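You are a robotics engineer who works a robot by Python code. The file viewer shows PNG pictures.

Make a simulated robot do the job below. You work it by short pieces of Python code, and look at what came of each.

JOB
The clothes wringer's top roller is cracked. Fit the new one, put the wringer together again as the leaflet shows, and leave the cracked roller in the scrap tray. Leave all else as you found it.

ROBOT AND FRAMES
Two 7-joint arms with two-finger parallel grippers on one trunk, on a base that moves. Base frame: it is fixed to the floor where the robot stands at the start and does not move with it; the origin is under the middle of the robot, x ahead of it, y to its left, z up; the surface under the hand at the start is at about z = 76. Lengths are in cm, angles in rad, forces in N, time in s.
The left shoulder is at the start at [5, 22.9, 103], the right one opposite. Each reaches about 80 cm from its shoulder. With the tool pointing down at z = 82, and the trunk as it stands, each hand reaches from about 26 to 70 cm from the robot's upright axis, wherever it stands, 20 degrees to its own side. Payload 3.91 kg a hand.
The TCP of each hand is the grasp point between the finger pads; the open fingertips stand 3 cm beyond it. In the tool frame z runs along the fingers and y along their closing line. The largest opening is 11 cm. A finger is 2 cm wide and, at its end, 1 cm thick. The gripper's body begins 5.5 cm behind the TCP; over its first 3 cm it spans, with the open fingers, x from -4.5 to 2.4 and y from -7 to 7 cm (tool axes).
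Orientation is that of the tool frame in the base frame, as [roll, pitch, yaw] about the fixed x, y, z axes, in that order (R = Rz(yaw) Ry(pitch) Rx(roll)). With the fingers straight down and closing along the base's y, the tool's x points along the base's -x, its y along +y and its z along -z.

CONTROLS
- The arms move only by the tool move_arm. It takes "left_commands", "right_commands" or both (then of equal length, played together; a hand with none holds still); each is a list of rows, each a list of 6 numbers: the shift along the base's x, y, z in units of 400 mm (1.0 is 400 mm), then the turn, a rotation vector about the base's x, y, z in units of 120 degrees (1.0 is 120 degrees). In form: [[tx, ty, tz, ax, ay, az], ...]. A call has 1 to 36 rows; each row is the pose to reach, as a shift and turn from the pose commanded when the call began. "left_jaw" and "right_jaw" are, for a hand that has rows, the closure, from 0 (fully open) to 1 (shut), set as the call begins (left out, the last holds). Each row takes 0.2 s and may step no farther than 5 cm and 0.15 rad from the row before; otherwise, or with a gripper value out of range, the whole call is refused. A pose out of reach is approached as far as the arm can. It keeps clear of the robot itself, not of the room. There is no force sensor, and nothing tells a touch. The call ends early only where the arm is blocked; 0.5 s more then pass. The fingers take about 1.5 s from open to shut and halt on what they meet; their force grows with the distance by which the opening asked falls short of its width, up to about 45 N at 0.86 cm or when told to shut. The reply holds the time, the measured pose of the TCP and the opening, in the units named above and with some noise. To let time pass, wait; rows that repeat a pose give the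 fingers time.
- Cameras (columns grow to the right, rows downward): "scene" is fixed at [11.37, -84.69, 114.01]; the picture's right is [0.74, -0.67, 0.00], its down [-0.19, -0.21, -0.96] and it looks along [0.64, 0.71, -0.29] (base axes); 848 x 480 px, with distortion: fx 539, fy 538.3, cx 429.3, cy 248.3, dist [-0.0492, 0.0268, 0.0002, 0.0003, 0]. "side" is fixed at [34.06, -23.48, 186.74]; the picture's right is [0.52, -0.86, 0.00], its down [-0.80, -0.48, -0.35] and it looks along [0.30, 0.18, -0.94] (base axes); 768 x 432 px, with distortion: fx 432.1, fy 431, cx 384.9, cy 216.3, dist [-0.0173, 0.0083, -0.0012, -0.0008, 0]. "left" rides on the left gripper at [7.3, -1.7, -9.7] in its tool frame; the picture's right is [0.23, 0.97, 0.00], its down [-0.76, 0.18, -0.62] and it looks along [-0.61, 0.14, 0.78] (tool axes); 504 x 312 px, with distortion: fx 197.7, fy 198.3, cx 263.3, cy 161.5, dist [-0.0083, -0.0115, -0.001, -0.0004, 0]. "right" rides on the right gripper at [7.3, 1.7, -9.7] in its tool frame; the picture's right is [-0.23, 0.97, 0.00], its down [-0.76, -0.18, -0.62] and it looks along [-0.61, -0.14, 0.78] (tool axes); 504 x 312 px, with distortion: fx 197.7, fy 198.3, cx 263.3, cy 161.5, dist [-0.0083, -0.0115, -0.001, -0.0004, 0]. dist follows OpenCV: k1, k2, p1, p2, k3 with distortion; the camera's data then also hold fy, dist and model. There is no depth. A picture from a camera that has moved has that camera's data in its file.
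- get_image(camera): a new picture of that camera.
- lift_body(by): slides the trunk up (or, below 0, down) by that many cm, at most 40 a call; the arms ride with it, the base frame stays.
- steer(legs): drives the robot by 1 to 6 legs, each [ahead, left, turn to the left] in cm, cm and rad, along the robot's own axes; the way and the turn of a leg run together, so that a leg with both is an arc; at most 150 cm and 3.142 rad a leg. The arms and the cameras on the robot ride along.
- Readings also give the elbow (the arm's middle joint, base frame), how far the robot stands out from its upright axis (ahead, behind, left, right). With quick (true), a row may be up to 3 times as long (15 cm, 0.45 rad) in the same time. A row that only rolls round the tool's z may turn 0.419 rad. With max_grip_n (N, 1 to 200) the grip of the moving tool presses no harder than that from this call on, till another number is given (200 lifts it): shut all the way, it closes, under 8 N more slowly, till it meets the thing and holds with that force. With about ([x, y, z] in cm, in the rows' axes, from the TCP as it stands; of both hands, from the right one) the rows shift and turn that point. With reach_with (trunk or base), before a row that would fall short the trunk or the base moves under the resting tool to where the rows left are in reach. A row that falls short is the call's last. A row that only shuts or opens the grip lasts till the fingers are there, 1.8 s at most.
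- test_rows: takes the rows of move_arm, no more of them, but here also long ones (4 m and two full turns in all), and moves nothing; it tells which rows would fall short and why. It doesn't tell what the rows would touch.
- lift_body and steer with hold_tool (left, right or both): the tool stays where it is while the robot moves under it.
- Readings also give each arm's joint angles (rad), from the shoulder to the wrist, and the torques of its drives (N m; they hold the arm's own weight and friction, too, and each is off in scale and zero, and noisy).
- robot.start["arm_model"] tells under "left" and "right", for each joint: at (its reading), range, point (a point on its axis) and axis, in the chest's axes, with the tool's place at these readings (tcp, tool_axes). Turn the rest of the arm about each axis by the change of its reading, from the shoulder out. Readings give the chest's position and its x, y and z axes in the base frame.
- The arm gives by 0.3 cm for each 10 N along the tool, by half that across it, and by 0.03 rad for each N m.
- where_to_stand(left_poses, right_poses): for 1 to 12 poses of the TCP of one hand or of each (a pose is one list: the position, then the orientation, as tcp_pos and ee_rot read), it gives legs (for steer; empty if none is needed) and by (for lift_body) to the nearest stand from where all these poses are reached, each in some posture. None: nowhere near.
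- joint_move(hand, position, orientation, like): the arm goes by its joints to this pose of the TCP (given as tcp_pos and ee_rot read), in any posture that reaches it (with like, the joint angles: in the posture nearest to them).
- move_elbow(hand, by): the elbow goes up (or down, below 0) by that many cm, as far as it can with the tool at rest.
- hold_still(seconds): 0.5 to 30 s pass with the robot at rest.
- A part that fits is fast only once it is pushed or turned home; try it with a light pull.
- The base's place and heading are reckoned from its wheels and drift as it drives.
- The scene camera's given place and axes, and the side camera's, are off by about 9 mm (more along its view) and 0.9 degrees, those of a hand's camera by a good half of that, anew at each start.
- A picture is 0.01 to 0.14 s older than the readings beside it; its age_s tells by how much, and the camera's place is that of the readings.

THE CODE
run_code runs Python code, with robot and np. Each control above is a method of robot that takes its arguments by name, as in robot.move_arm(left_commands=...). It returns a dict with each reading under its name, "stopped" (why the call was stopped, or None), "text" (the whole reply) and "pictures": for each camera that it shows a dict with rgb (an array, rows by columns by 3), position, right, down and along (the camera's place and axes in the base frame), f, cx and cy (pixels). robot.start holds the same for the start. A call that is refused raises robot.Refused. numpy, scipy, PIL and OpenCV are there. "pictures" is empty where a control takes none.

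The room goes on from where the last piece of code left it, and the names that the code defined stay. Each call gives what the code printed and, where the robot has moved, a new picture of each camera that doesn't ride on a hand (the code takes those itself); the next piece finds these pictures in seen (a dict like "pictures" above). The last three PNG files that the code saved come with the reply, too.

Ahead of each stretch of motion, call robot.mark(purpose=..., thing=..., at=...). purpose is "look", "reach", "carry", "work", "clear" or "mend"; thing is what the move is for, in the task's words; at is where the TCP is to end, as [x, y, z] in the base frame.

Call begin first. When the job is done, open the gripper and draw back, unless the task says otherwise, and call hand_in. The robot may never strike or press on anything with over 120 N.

Request:
begin()

```text
The code runs in /workdir/runs/start0.
time: 0.0
left_tcp_pos: [36.04, 20.77, 109.99]
left_ee_rot: [-3.14, 0.001, -3.139]
left_width: 11.02
left_joint angles: [2.135, 0.831, -1.401, 1.82, 2.131, -2.011, 1.154]
left_joint torques: [9.26, -2.57, 4.75, -3.05, 0.07, 0.12, 0.0]
left_elbow: [24.04, 44.43, 115.2]
right_tcp_pos: [44.23, -18.92, 108.56]
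right_ee_rot: [-3.141, -0.002, -3.14]
right_width: 10.98
right_joint angles: [2.009, 0.663, -1.393, 1.546, -1.204, 2.011, -2.143]
right_joint torques: [11.98, -1.29, 6.48, -2.56, 0.17, 0.05, -0.01]
right_elbow: [28.05, -40.64, 114.3]
trunk travel left (down, up): [-25.0, 25.3]
robot x, y, heading: [-0.15, -0.06, 0.003]
stands out: [48.9, 29.5, 51.0, 47.2]
chest position: [0.08, 0.03, 103.12]
chest axes: [[1.0, 0.0, 0.0], [0.0, 1.0, 0.0], [0.0, 0.0, 1.0]]
at 0 s; pictures: scene, side
```

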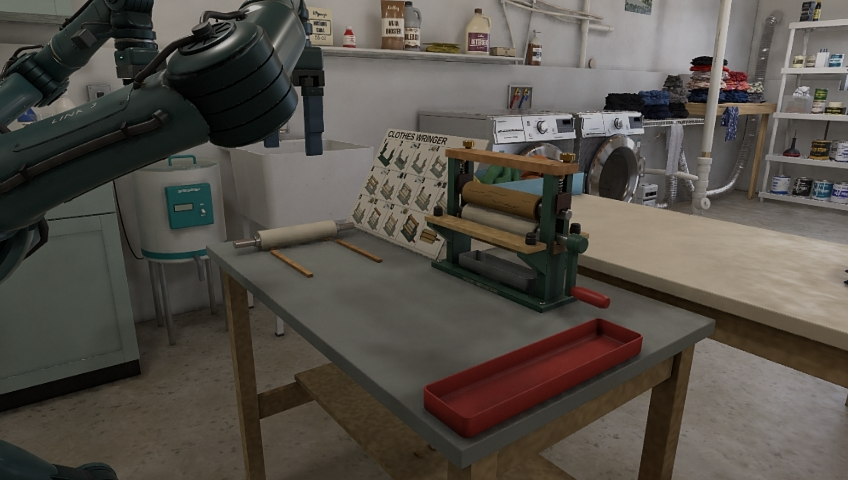

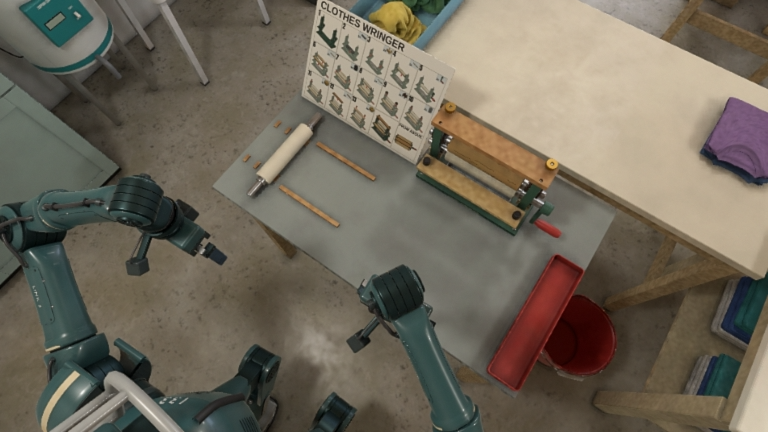

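```python
from PIL import Image
import cv2, os
print(robot.start.keys())
print(robot.start['arm_model'])
pics={}
for c in ['scene','side','left','right']:
    r=robot.get_image(camera=c)
    pics[c]=r['pictures'][c]
    print(c,{k:v for k,v in pics[c].items() if k!='rgb'})
    Image.fromarray(pics[c]['rgb']).save(f'/tmp/{c}0.png')
def crop(p,box,s,name):
    im=Image.fromarray(p['rgb'] if isinstance(p,dict) else p).crop(box)
    im=im.resize((int(im.width*s),int(im.height*s)),Image.LANCZOS); im.save(name)
crop(pics['scene'],(340,110,640,330),4,'a.png')
crop(pics['side'],(290,0,580,250),4,'b.png')
Image.fromarray(np.vstack([pics['left']['rgb'],pics['right']['rgb']])).resize((1008,1248),Image.LANCZOS).save('c.png')
```

```text
dict_keys(['stopped', 'text', 'time', 'left_tcp_pos', 'left_ee_rot', 'left_width', 'left_joint angles', 'left_joint torques', 'left_elbow', 'right_tcp_pos', 'right_ee_rot', 'right_width', 'right_joint angles', 'right_joint torques', 'right_elbow', 'trunk travel left (down, up)', 'robot x, y, heading', 'stands out', 'chest position', 'chest axes', 'pictures', 'arm_model'])
{'left': {'at': [2.13436, 0.83043, -1.40167, 1.82055, 2.1307, -2.0101, 1.15296], 'range': [[-1.15192, 2.96706], [-0.40143, 2.56563], [-2.56563, 2.56563], [0.03491, 2.51327], [-2.86234, 2.86234], [-2.00713, 2.00713], [-3.00197, 3.00197]], 'point': [[5.0, 16.46, 0.0], [5.0, 22.9, 0.0], [10.3, 29.77, 3.35], [23.73, 44.45, 12.23], [28.63, 37.62, 17.28], [36.13, 20.75, 25.96], [36.13, 20.75, 20.46]], 'axis': [[0.0, -1.0, 0.0], [-0.5342, 0.0, 0.8453], [-0.5702, -0.7382, -0.3604], [0.6317, -0.1136, -0.7669], [-0.368, 0.8268, -0.4255], [-0.9136, -0.4066, 0.0002], [0.0, 0.0003, 1.0]], 'slides': [False, False, False, False, False, False, False], 'tcp': [36.13, 20.75, 6.96], 'tool_axes': [[-1.0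, -0.0009, 0.0], [-0.0009, 1.0, -0.0003], [0.0, -0.0003, -1.0]]}, 'right': {'at': [2.00835, 0.66253, -1.39242, 1.54619, -1.2048, 2.00992, -2.14326], 'range': [[-1.15192, 2.96706], [-0.40143, 2.56563], [-2.56563, 2.56563], [0.03491, 2.51327], [-2.86234, 2.86234], [-2.00713, 2.00713], [-3.00197, 3.00197]], 'point': [[5.0, -16.46, 0.0], [5.0, -22.9, 0.0], [11.64, -28.62, 3.11], [28.09, -40.42, 11.19], [34.2, -34.38, 15.92], [44.21, -18.87, 24.6], [44.21, -18.87, 19.1]], 'axis': [[0.0, -1.0, 0.0], [0.4237, 0.0, -0.9058], [0.7142, -0.6151, 0.3341], [-0.5159, -0.1399, 0.8452], [0.4906, 0.7605, 0.4253], [-0.8404, 0.542, 0.0002], [-0.0001, 0.0002, -1.0]], 'slides': [False, False, False, False, False, False, False], 'tcp': [44.21, -18.86, 5.6], 'tool_axes': [[-1.0, 0.0004, 0.0001], [0.0004, 1.0, 0.0002], [-0.0001, 0.0002, -1.0]]}}
scene {'position': array([ 11.37, -84.69, 114.01]), 'right': array([ 0.7405, -0.6721,  0.    ]), 'down': array([-0.1937, -0.2134, -0.9576]), 'along': array([ 0.6436,  0.7091, -0.2881]), 'f': 539.0, 'cx': 429.3, 'cy': 248.3, 'fy': 538.3, 'dist': array([-0.0492,  0.0268,  0.0002,  0.0003,  0.    ]), 'model': 'radial', 'age_s': 0.031}
side {'position': array([ 34.06, -23.48, 186.74]), 'right': array([ 0.5169, -0.856 ,  0.    ]), 'down': array([-0.8023, -0.4845, -0.3487]), 'along': array([ 0.2985,  0.1802, -0.9373]), 'f': 432.1, 'cx': 384.9, 'cy': 216.3, 'fy': 431.0, 'dist': array([-0.0173,  0.0083, -0.0012, -0.0008,  0.    ]), 'model': 'radial', 'age_s': 0.034}
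left {'position': array([ 28.68,  18.99, 119.78]), 'right': array([-0.2281,  0.9736, -0.0012]), 'down': array([0.7622, 0.1794, 0.622 ]), 'along': array([ 0.6058,  0.141 , -0.783 ]), 'f': 197.7, 'cx': 263.3, 'cy': 161.5, 'fy': 198.3, 'dist': array([-0.0083, -0.0115, -0.001 , -0.0004,  0.    ]), 'model': 'radial', 'age_s': 0.043}
right {'position': array([ 36.82, -17.06, 118.22]), 'right': array([ 2.282e-01,  9.737e-01, -2.000e-04]), 'down': array([ 0.7608, -0.1782,  0.624 ]), 'along': array([ 0.6075, -0.1426, -0.7815]), 'f': 197.7, 'cx': 263.3, 'cy': 161.5, 'fy': 198.3, 'dist': array([-0.0083, -0.0115, -0.001 , -0.0004,  0.    ]), 'model': 'radial', 'age_s': 0.034}
at 0 s; pictures: a.png, b.png, c.png
```

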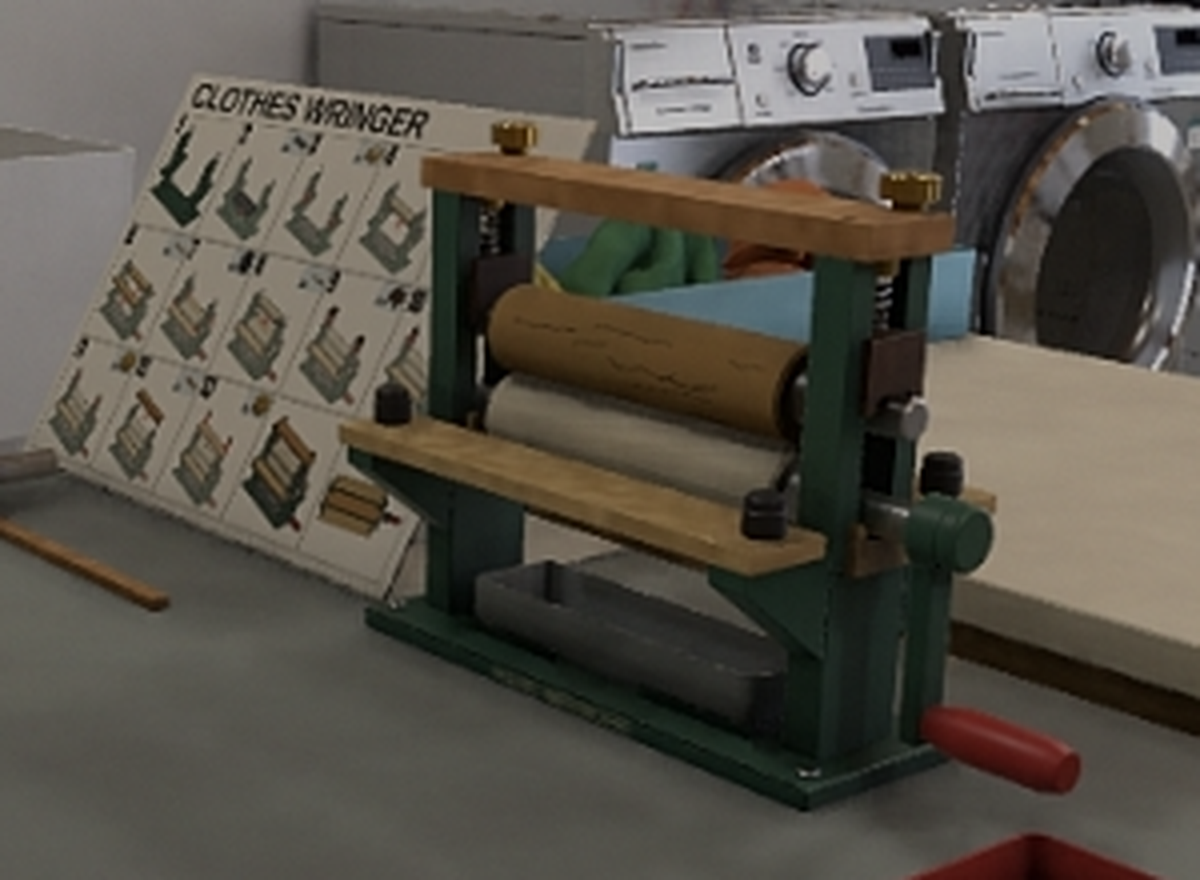

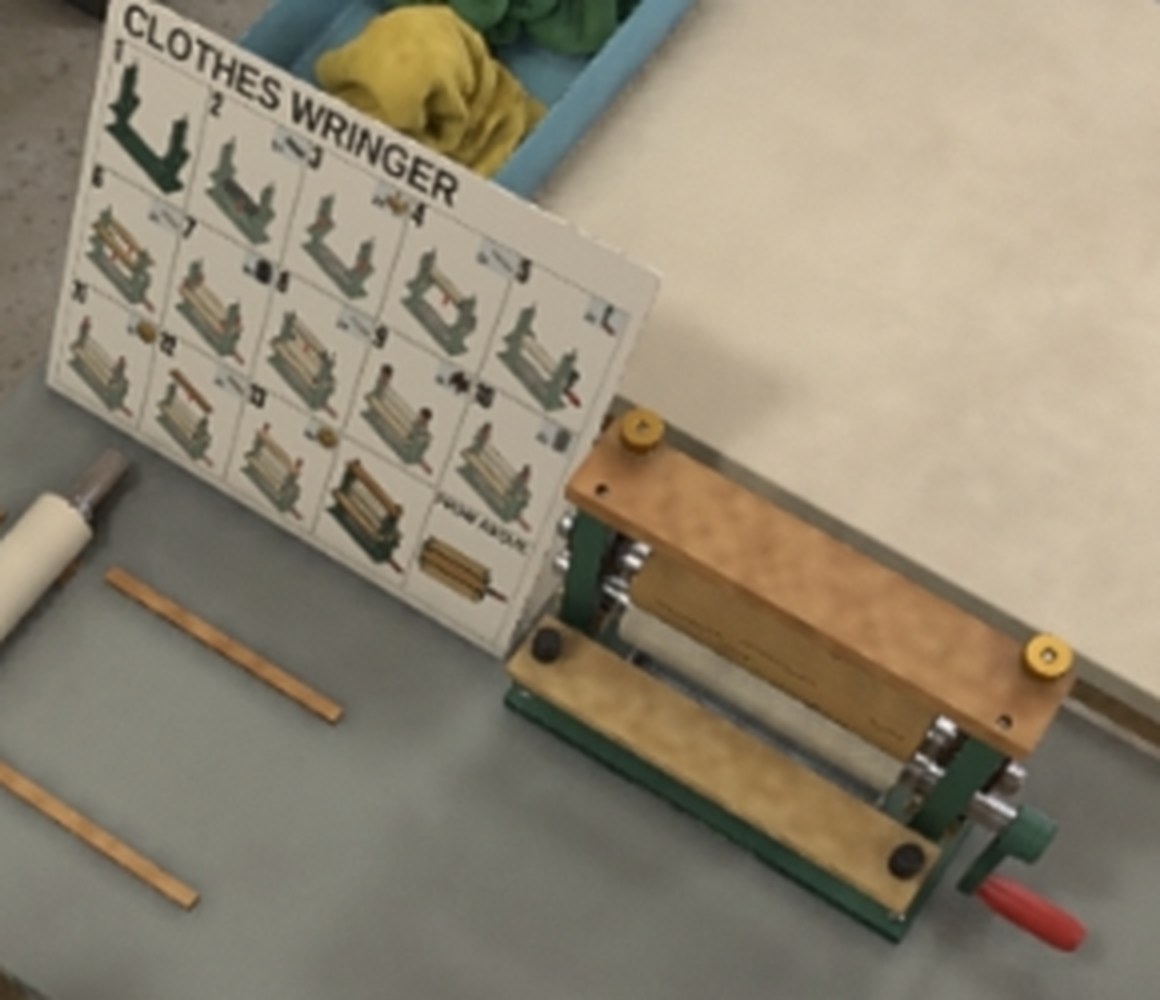

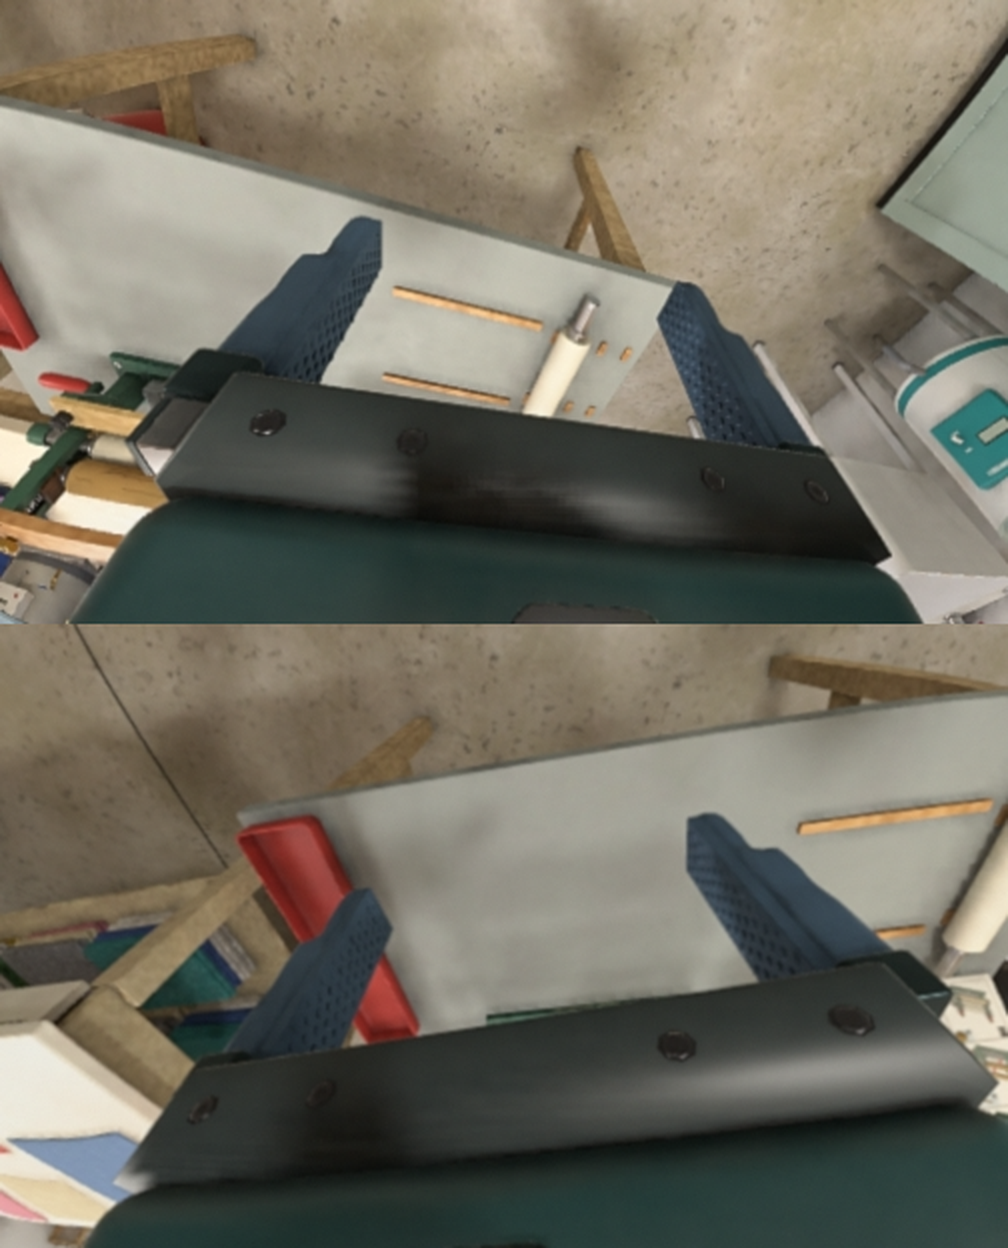

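```python
def avg(c,n=10):
    ps=[robot.get_image(camera=c)['pictures'][c] for i in range(n)]
    p=dict(ps[-1]); p['rgb']=np.mean([q['rgb'].astype(float) for q in ps],0).round().astype(np.uint8)
    for k in ['position','right','down','along']: p[k]=np.mean([q[k] for q in ps],0)
    return p
def Rm(p): return np.array([p['right'],p['down'],p['along']])
def Km(p): return np.array([[p['f'],0,p['cx']],[0,p['fy'],p['cy']],[0,0,1]])
def ray(p,uv):
    n=cv2.undistortPoints(np.array([[uv]],float),Km(p),p['dist'])[0,0]
    d=Rm(p).T@np.array([n[0],n[1],1]); return d/np.linalg.norm(d)
def proj(p,X):
    X=np.atleast_2d(np.array(X,float)); c=(X-p['position'])@Rm(p).T
    return cv2.projectPoints(c,np.zeros(3),np.zeros(3),Km(p),p['dist'])[0][:,0]
def onz(p,uv,z):
    d=ray(p,uv); return p['position']+d*(z-p['position'][2])/d[2]
def onax(p,uv,ax,v):
    d=ray(p,uv); return p['position']+d*(v-p['position'][ax])/d[ax]
def tri(*obs):
    A=np.zeros((3,3));b=np.zeros(3)
    for p,uv in obs:
        d=ray(p,uv);M=np.eye(3)-np.outer(d,d);A+=M;b+=M@p['position']
    X=np.linalg.solve(A,b)
    return X.round(2),[float(np.linalg.norm(np.cross(X-p['position'],ray(p,uv))).round(2)) for p,uv in obs]
S0=avg('scene',12);D0=avg('side',12)
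src=np.float32([[317.5,-1.5],[455,68],[416.5,164.5],[301.8,96]])
H=cv2.getPerspectiveTransform(src,np.float32([[20,20],[1420,20],[1420,1000],[20,1000]]))
w=cv2.warpPerspective(D0['rgb'],H,(1440,1020),flags=cv2.INTER_LANCZOS4)
w2=cv2.addWeighted(w,1.8,cv2.GaussianBlur(w,(0,0),8),-0.8,0)
Image.fromarray(w2).save('a.png')
src=np.float32([[388,128.5],[489,140],[437,260],[345.5,222]])
H=cv2.getPerspectiveTransform(src,np.float32([[20,20],[1420,20],[1420,1000],[20,1000]]))
w=cv2.warpPerspective(S0['rgb'],H,(1440,1020),flags=cv2.INTER_LANCZOS4)
w2=cv2.addWeighted(w,1.8,cv2.GaussianBlur(w,(0,0),8),-0.8,20)
Image.fromarray(w2).save('b.png')
def cropg(p,box,s,name,g=0.7):
    a=(255*(p['rgb']/255.)**g).astype(np.uint8); crop(a,box,s,name)
cropg(S0,(420,130,620,320),6,'c.png')
```

```text
at 0 s; pictures: a.png, b.png, c.png
```

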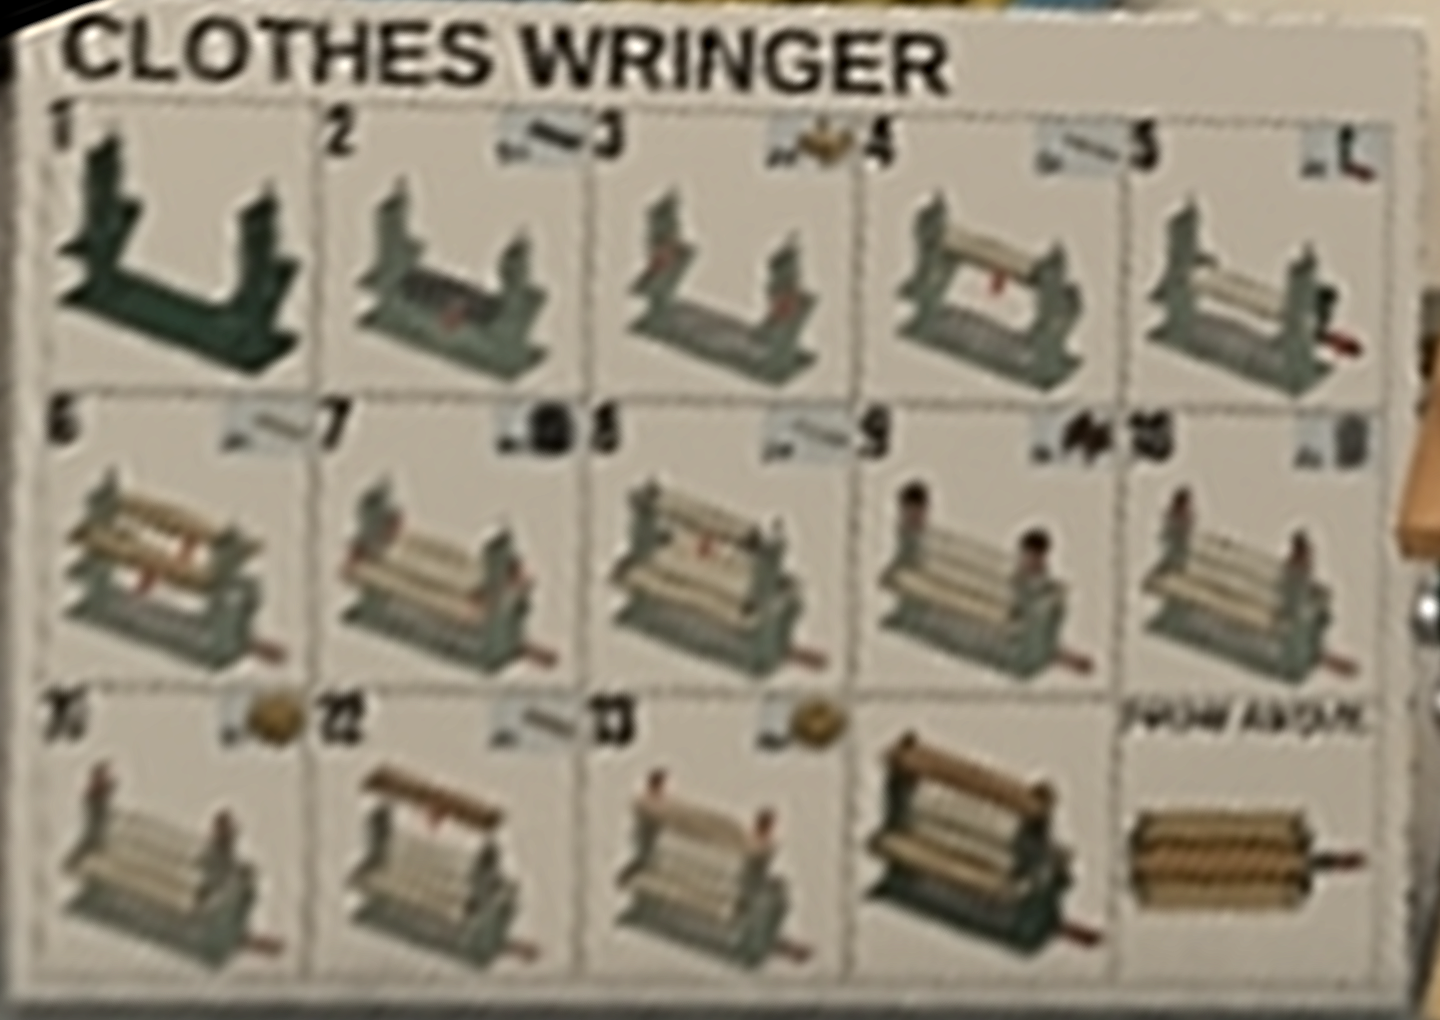

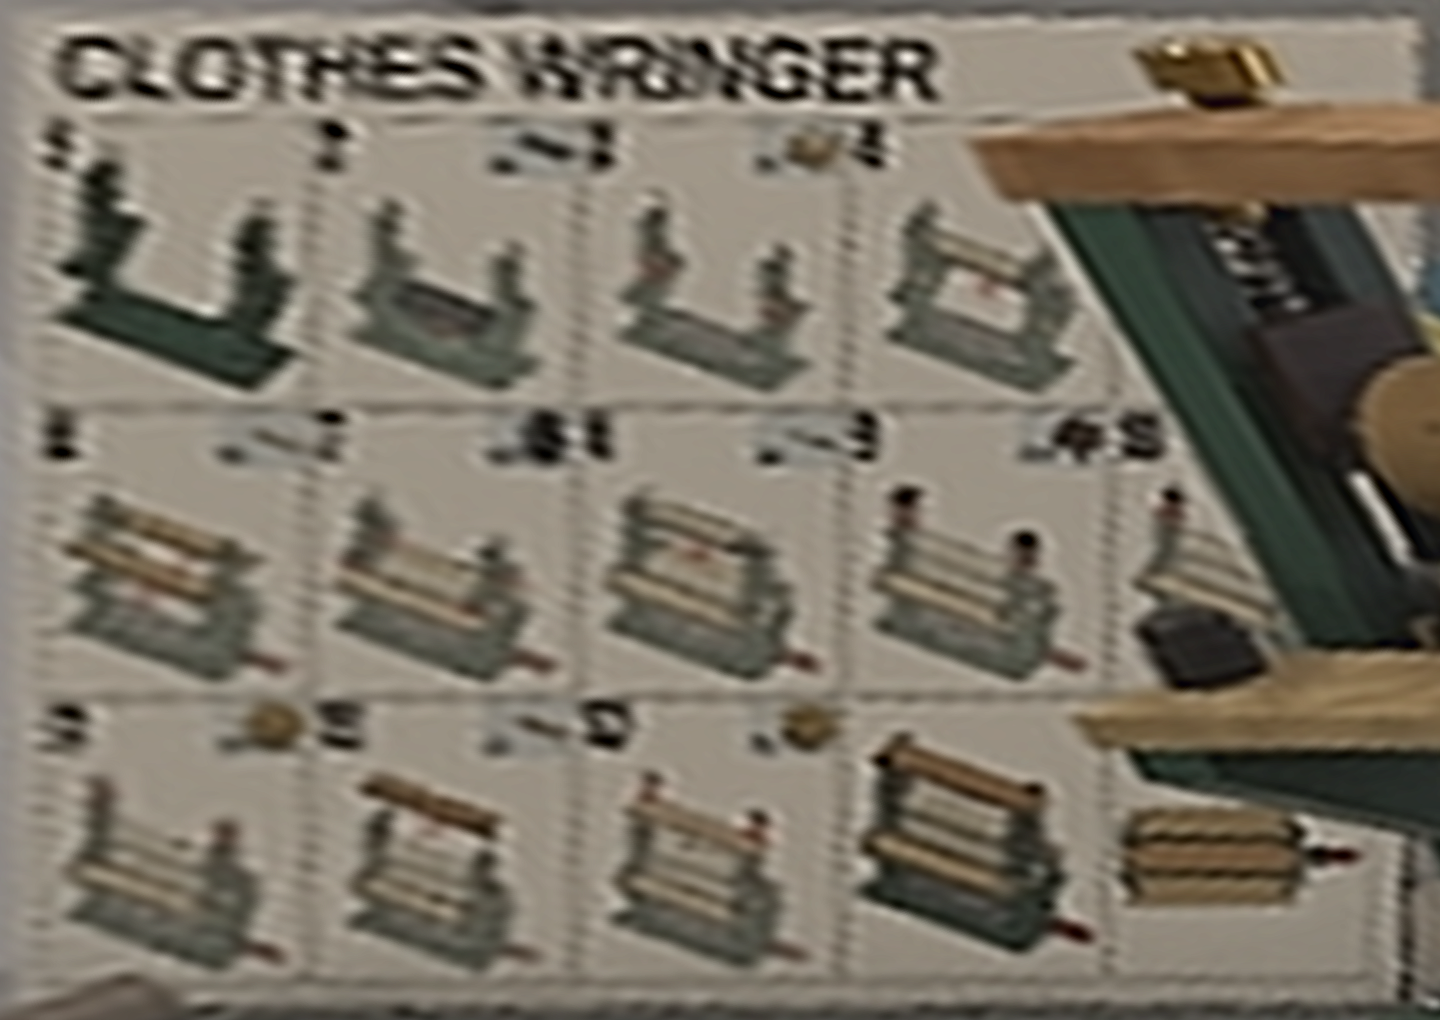

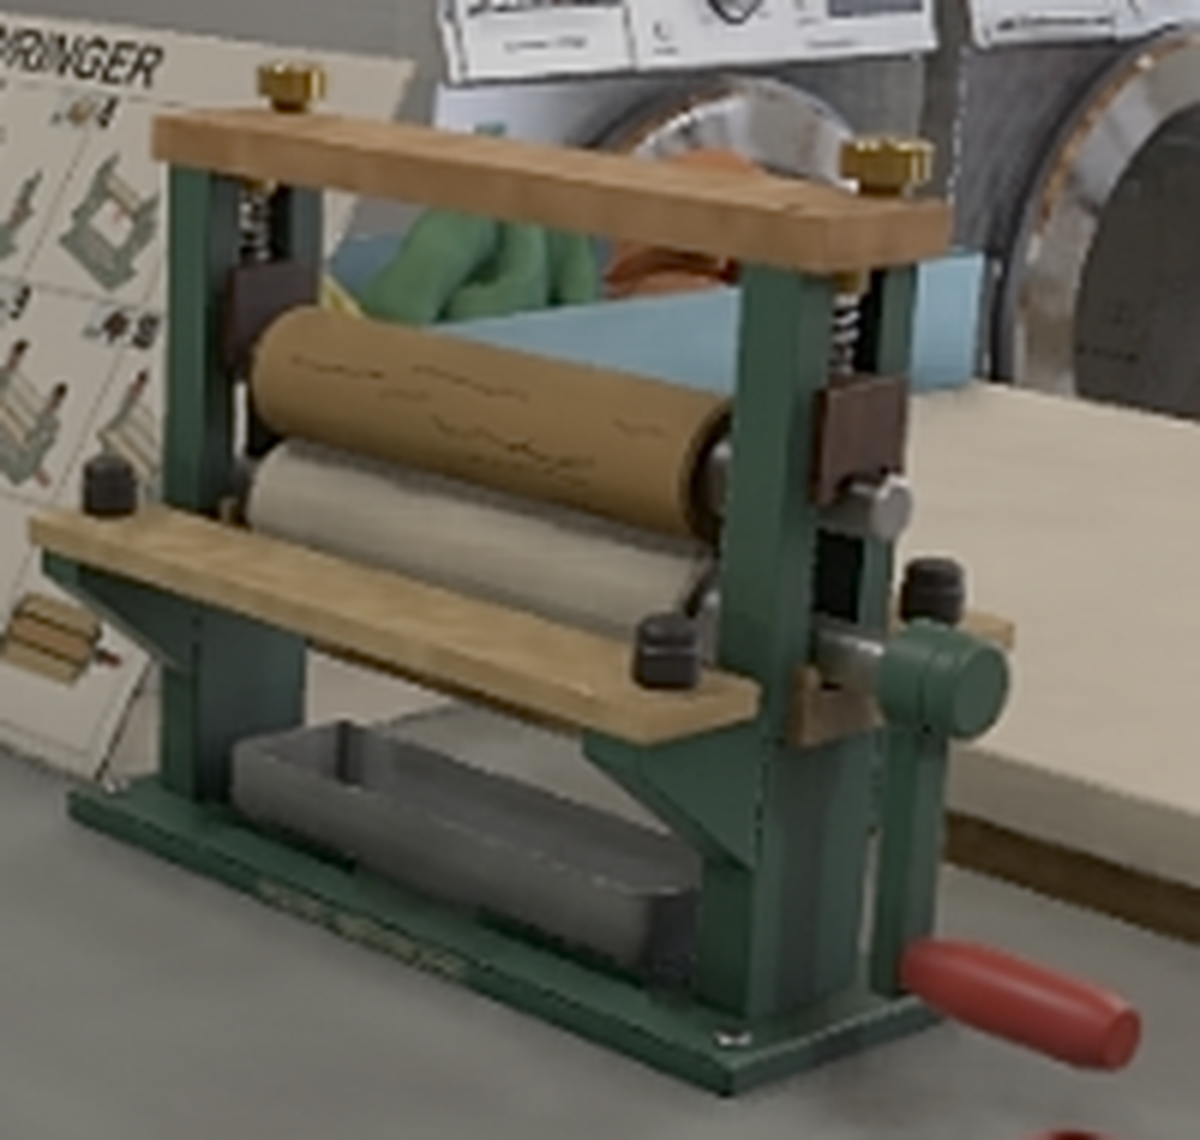

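```python
from PIL import ImageDraw
def grid(p,box,s,name,g=0.7,step=10,pts=None):
    a=(255*(p['rgb']/255.)**g).astype(np.uint8)
    im=Image.fromarray(a).crop(box); im=im.resize((int(im.width*s),int(im.height*s)),Image.BICUBIC)
    d=ImageDraw.Draw(im)
    for u in range((box[0]//step+1)*step,box[2],step):
        x=(u-box[0]+.5)*s; d.line([x,0,x,8],fill=(255,255,0)); d.text((x+2,8),str(u),fill=(255,255,0))
        for v in range((box[1]//step+1)*step,box[3],step):
            y=(v-box[1]+.5)*s; d.point([(x,y),(x+1,y),(x,y+1),(x-1,y),(x,y-1)],fill=(0,255,255))
    for v in range((box[1]//step+1)*step,box[3],step):
        y=(v-box[1]+.5)*s; d.line([0,y,8,y],fill=(255,255,0)); d.text((10,y-5),str(v),fill=(255,255,0))
    if pts is not None:
        for u,v in pts:
            x=(u-box[0]+.5)*s;y=(v-box[1]+.5)*s; d.ellipse([x-3,y-3,x+3,y+3],outline=(255,0,255))
    im.save(name)
grid(S0,(420,130,620,320),7,'a.png')
grid(D0,(405,90,575,250),8,'b.png')
grid(D0,(205,90,395,240),7,'c.png')
```

```text
at 0 s; pictures: a.png, b.png, c.png
```

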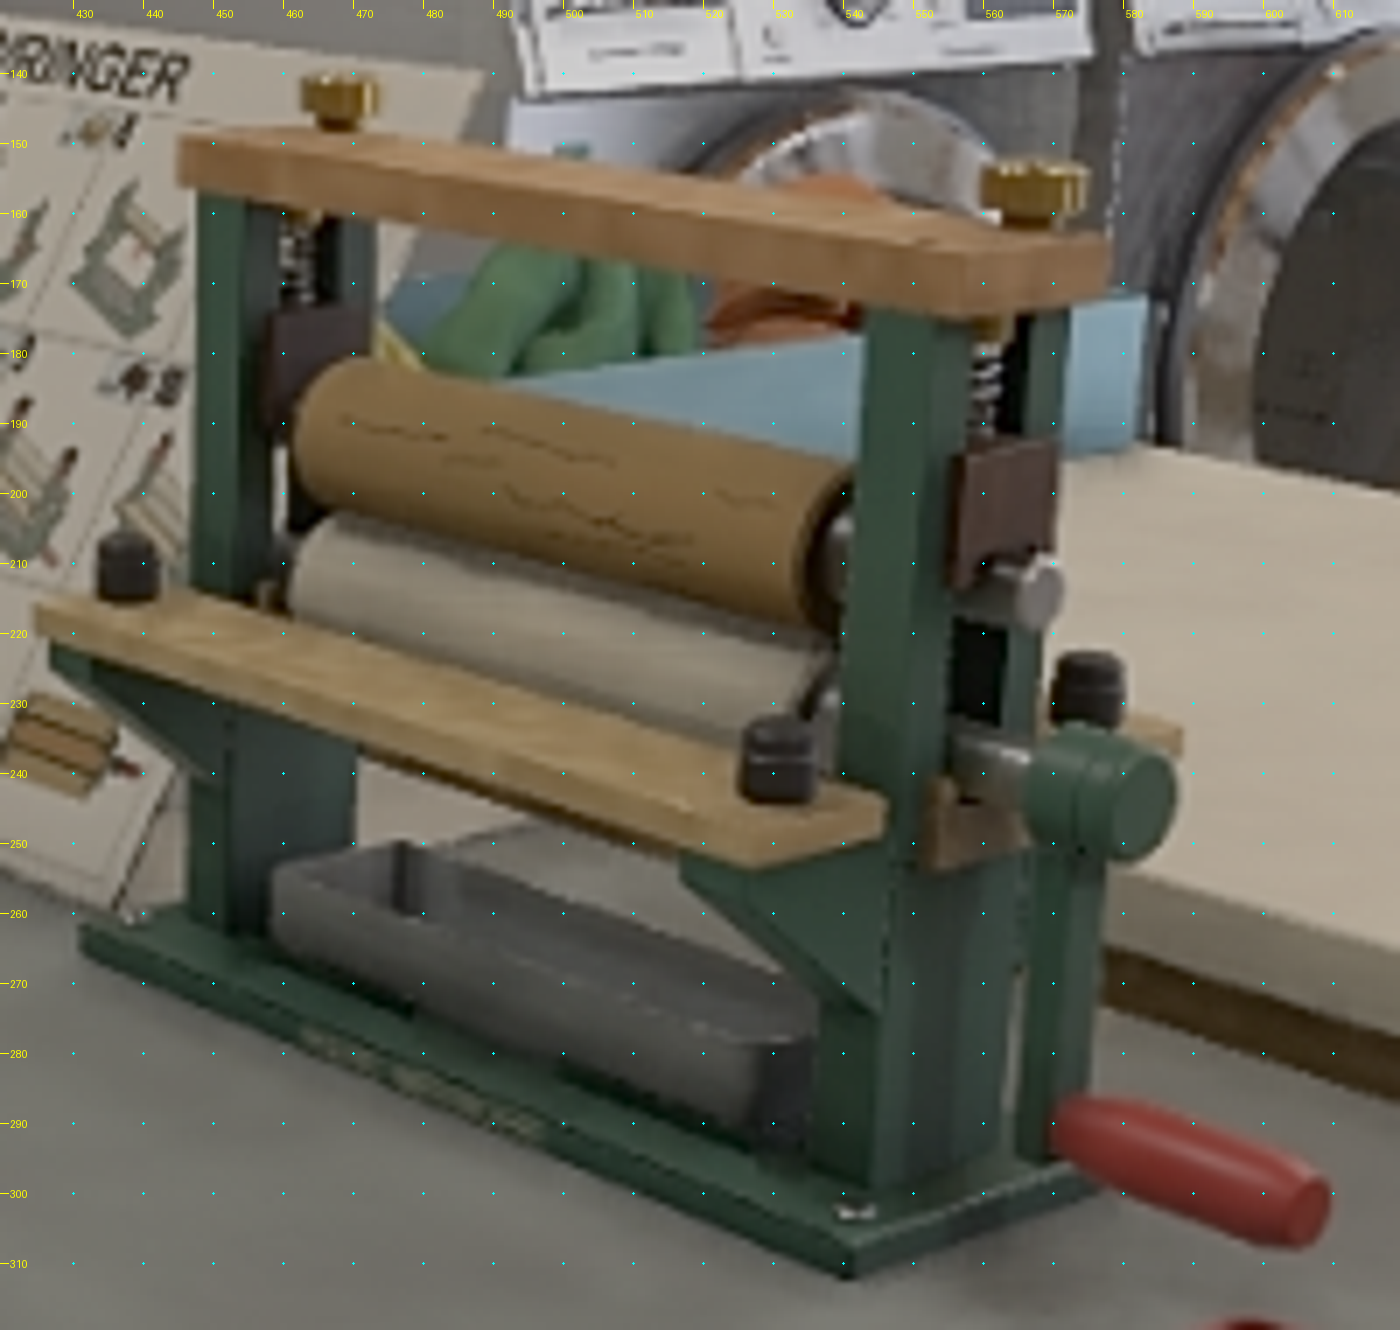

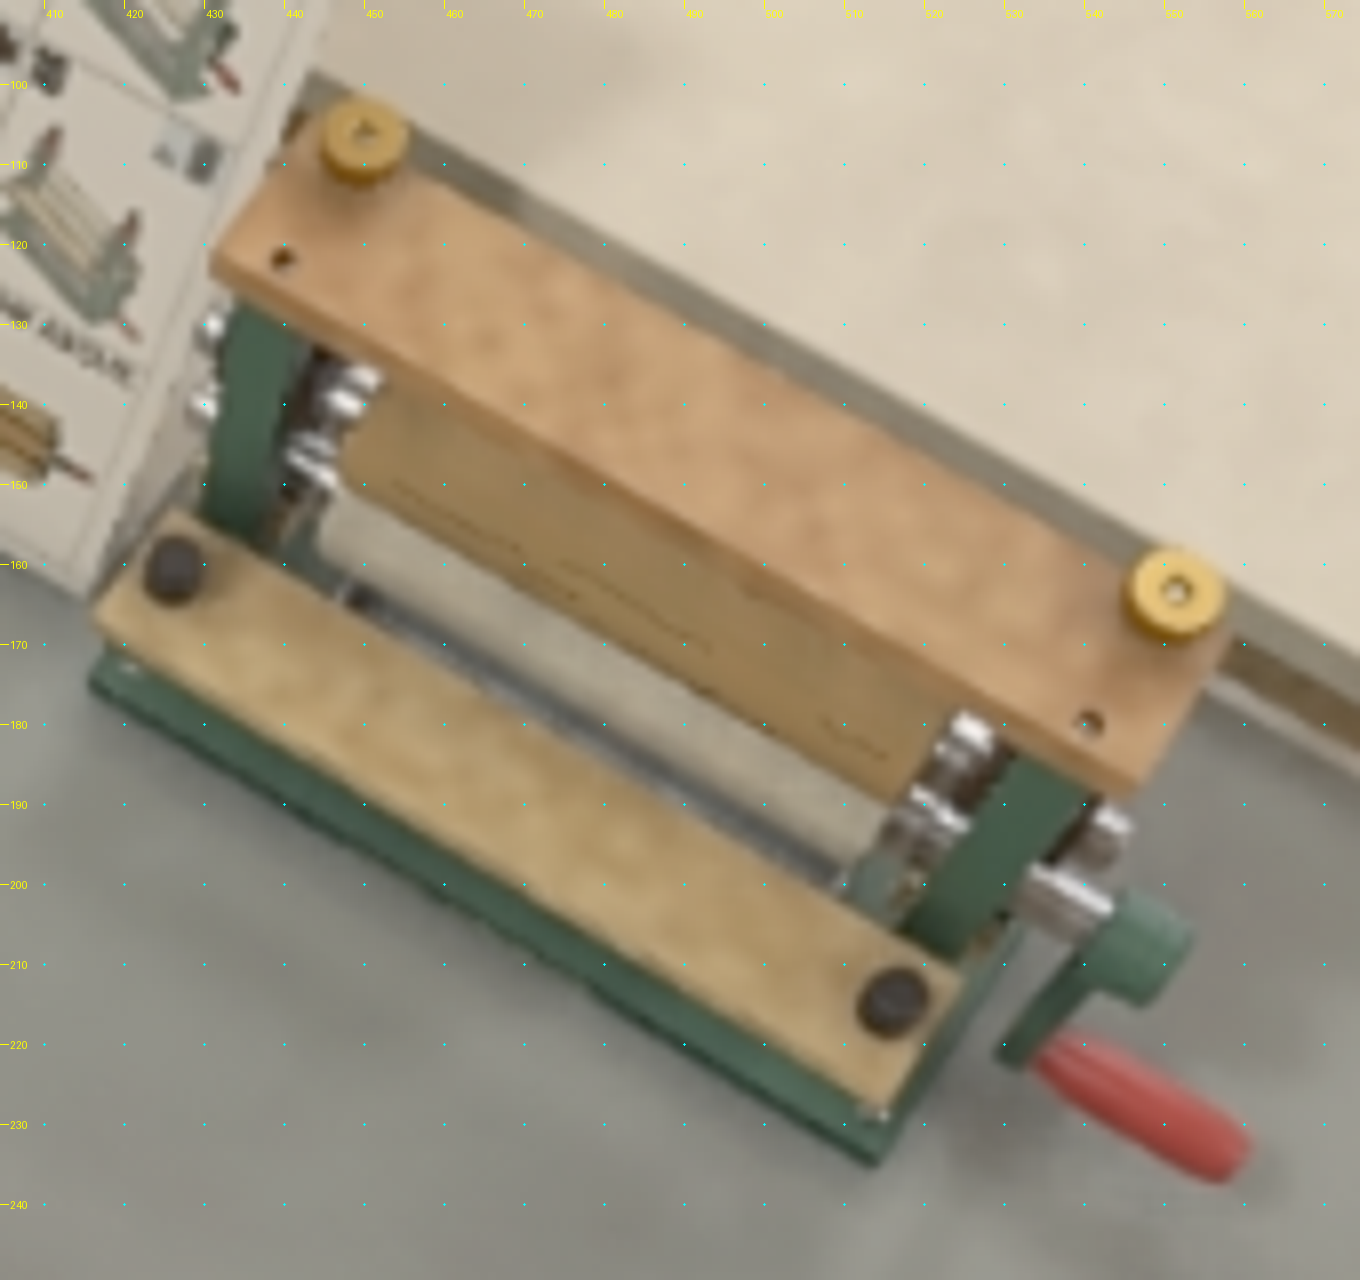

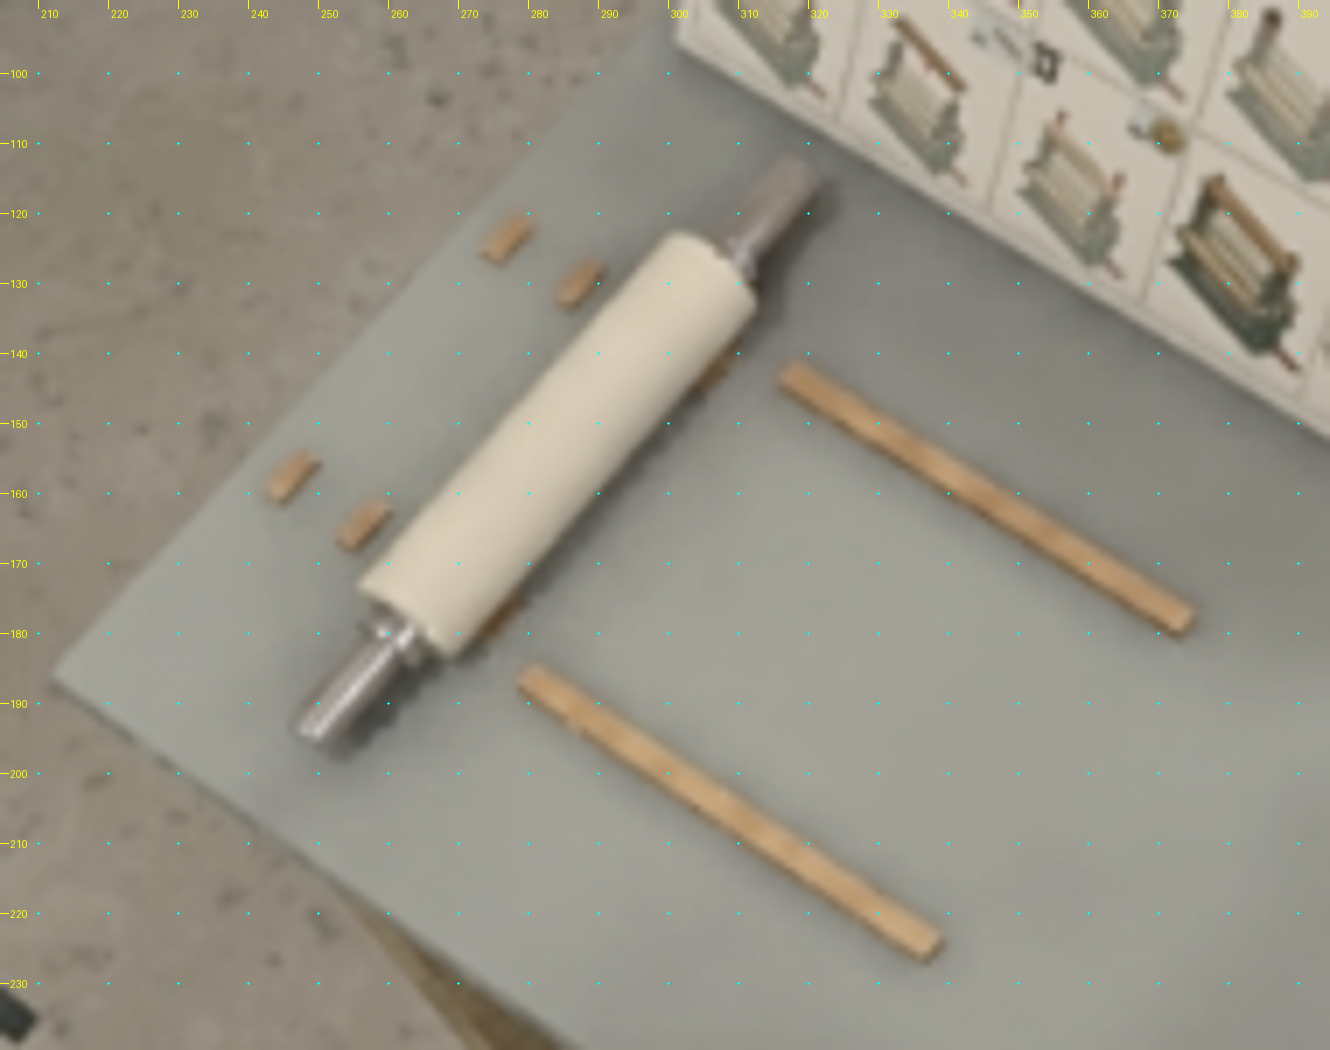

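```python
P={'nutL_top':((468,141),(450.2,106)),'nutR_top':((567.5,153.8),(551.5,163.3)),
'barFL_top':((445.2,149.3),(431.5,121)),'barFR_top':((558,166),(547,187)),'barBR_top':((577.5,163.7),(559,167)),
'holeR':((551.5,164),(540.5,180)),
'baseFL':((431,265.5),(415.7,175.5)),'baseFR':((541,312),(513.7,235)),
'knobL':((437.8,206.5),(426.3,160)),'knobR':((530.5,233),(516.7,214.3)),
'boardFL':((424.5,216),(416.3,166)),'boardFR':((527,248.5),(514.7,227.5)),
'shaftR':((568.3,214),(544,195.5)),'crank':((606.5,302.5),(559,235)),
'railN_r':((311,274),(337.7,225)),'railF_r':((380,260),(373.7,178.5)),
'tblFL':((206,246),(212,187)),'tblBR':((716,320),(616,209)),
'rolN':((235,245),(248.5,194.5)),'rolF':((354,224.5),(319.5,114))}
for k,(a,b) in P.items(): print(k,tri((S0,a),(D0,b)))
grid(S0,(200,200,400,300),7,'a.png')
grid(S0,(400,300,720,470),4,'b.png',step=20)
grid(D0,(470,190,630,400),6,'c.png')
```

```text
nutL_top (array([ 92.07,  -6.65, 103.11]), [0.67, 0.67])
nutR_top (array([ 90.22, -32.26, 103.03]), [0.31, 0.31])
barFL_top (array([ 87.4 ,  -4.62, 101.59]), [0.78, 0.78])
barFR_top (array([ 85.34, -33.87, 101.59]), [0.3, 0.3])
barBR_top (array([ 91.06, -34.05, 101.54]), [0.11, 0.11])
holeR (array([ 86.15, -31.99, 101.63]), [0.33, 0.33])
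baseFL (array([84.42, -3.84, 77.23]), [0.63, 0.63])
baseFR (array([ 82.27, -34.71,  77.13]), [0.15, 0.15])
knobL (array([83.59, -6.53, 90.58]), [0.8, 0.8])
knobR (array([ 81.61, -31.86,  90.58]), [0.32, 0.32])
boardFL (array([81.68, -4.77, 88.65]), [0.7, 0.7])
boardFR (array([ 79.24, -33.08,  88.64]), [0.35, 0.35])
shaftR (array([ 87.73, -35.03,  93.46]), [0.19, 0.19])
crank (array([ 86.69, -44.33,  80.63]), [0.0, 0.0])
railN_r (array([60.93,  6.42, 78.18]), [1.01, 1.01])
railF_r (array([77.61,  5.54, 77.66]), [0.89, 0.89])
tblFL (array([52.79, 42.28, 77.84]), [1.45, 1.45])
tblBR (array([104.1 , -55.73,  76.02]), [0.11, 0.11])
rolN (array([55.67, 31.23, 79.89]), [1.29, 1.29])
rolF (array([86.73, 29.2 , 79.59]), [1.29, 1.29])
at 0 s; pictures: a.png, b.png, c.png
```

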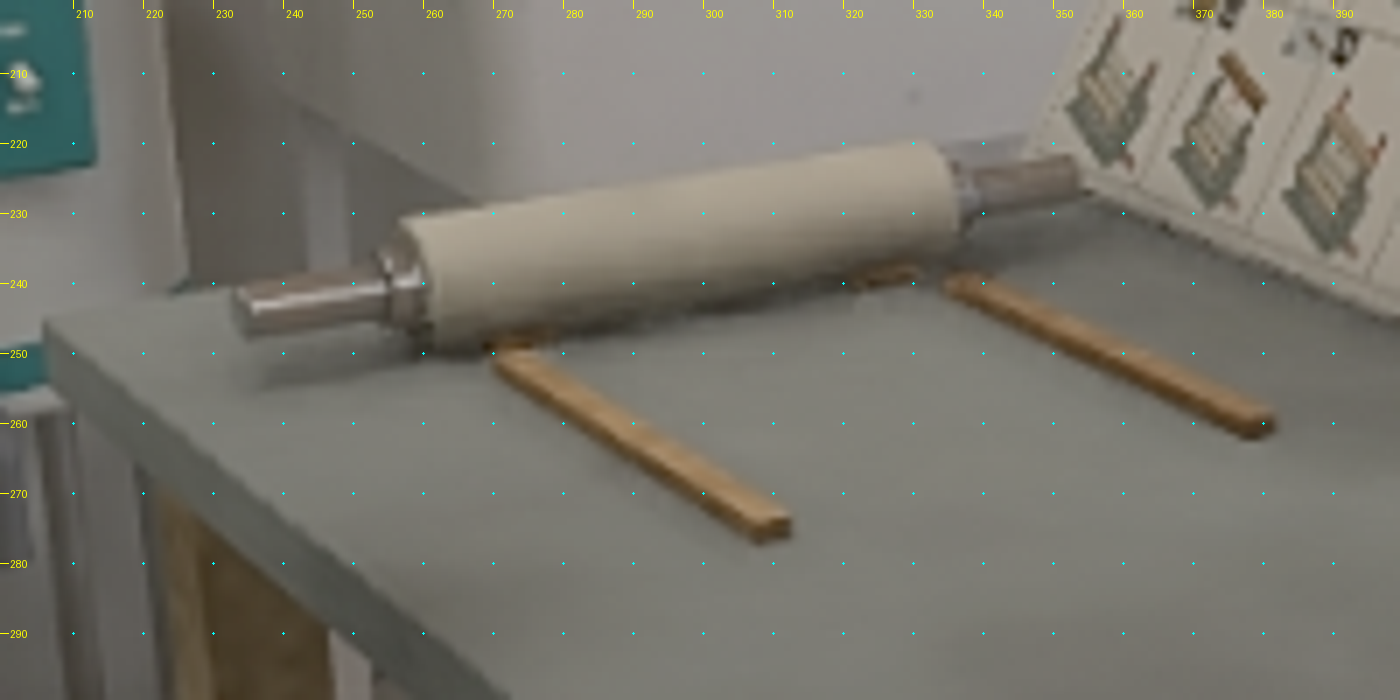

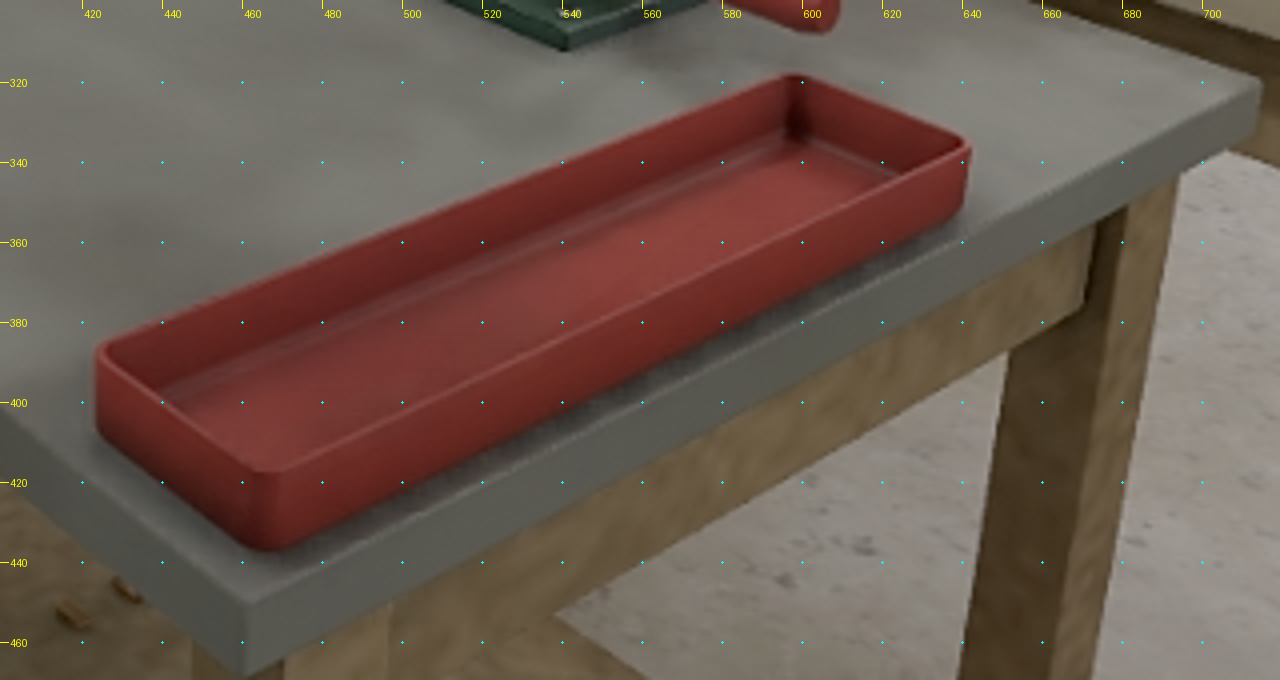

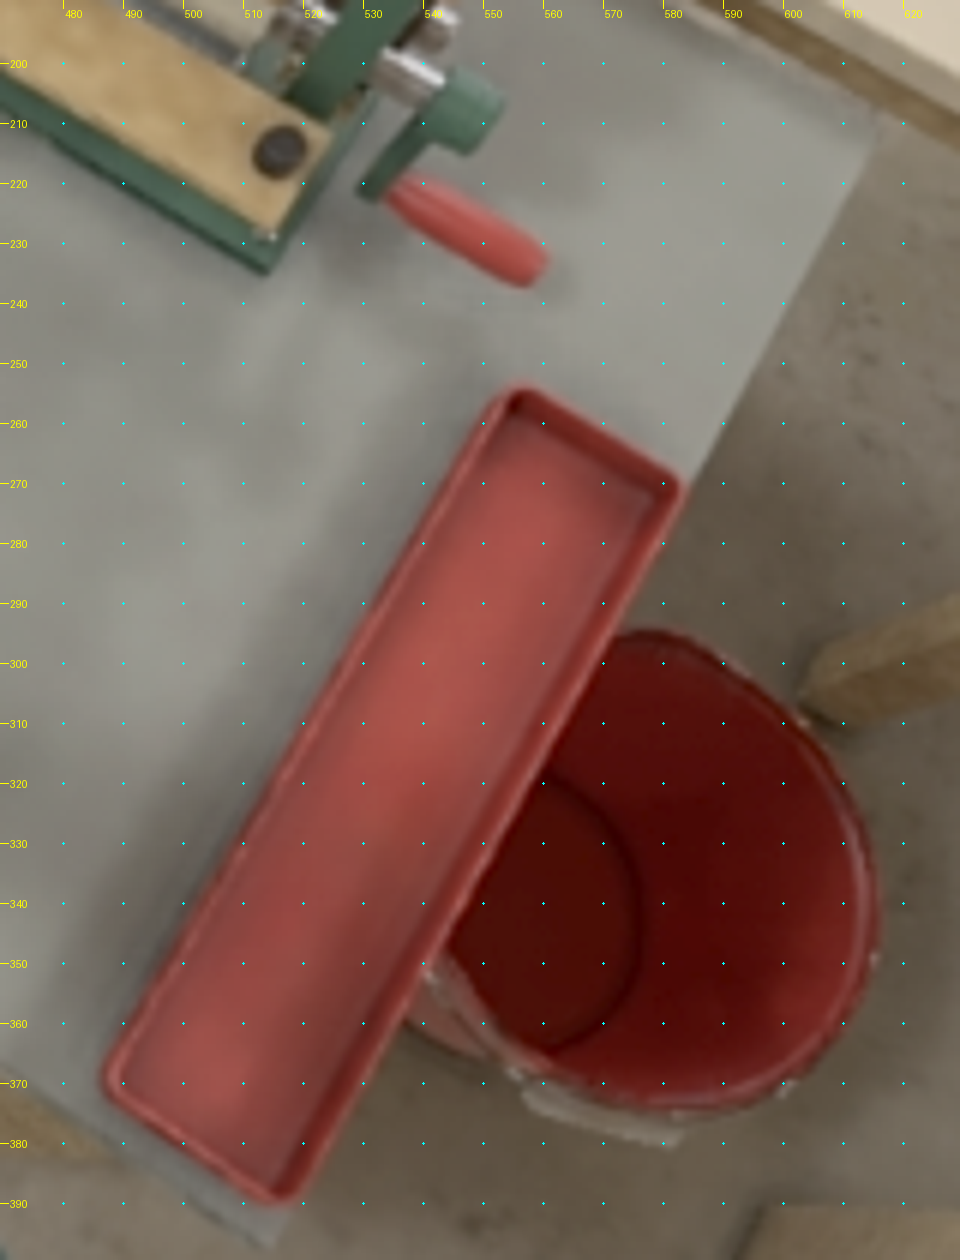

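```python
print('tblFR',tri((S0,(461,449.5)),(D0,(514.5,397))))
print('leaf TR',tri((S0,(489,140)),(D0,(455,68))),'BR',tri((S0,(436,261)),(D0,(415.5,164.5))),'BL',tri((S0,(345.5,222.5)),(D0,(301,96))))
for a,b in [((423.5,386),(486,369.5)),((466,418),(517,390.5)),((642,336),(584,270)),((598,317.5),(555,253))]: print('tray',tri((S0,a),(D0,b)))
dn=[np.pi,0,np.pi]
print(robot.where_to_stand(left_poses=[[92,-6.6,105]+dn,[92,-6.6,112]+dn,[71,30,80]+dn,[89,-19,95]+dn],right_poses=[[90,-32,105]+dn,[90,-32,112]+dn,[68,-50,80]+dn,[89,-19,95]+dn]))
grid(S0,(0,200,600,480),2.3,'a.png',step=20,g=0.5)
grid(D0,(0,180,520,432),2.7,'b.png',step=20,g=0.6)
L0=avg('left',6);R0=avg('right',6)
Image.fromarray(np.vstack([L0['rgb'][::-1,::-1],R0['rgb'][::-1,::-1]])).resize((1260,1560),Image.LANCZOS).save('c.png')
```

```text
tblFR (array([ 45.68, -51.84,  77.84]), [0.03, 0.03])
leaf TR (array([102.96,  -2.49, 102.28]), [0.85, 0.85]) BR (array([87.47, -2.08, 77.13]), [0.66, 0.66]) BL (array([90.02, 38.36, 77.88]), [1.37, 1.37])
tray (array([ 47.72, -43.11,  80.55]), [0.37, 0.37])
tray (array([ 47.01, -51.06,  80.64]), [0.06, 0.06])
tray (array([ 81.55, -53.46,  79.72]), [0.28, 0.28])
tray (array([ 82.1 , -45.59,  79.77]), [0.05, 0.05])
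{'stopped': None, 'text': 'legs: None\nby: None', 'legs': None, 'by': None, 'pictures': {}}
at 0 s; pictures: scene, side, a.png, b.png, c.png
```

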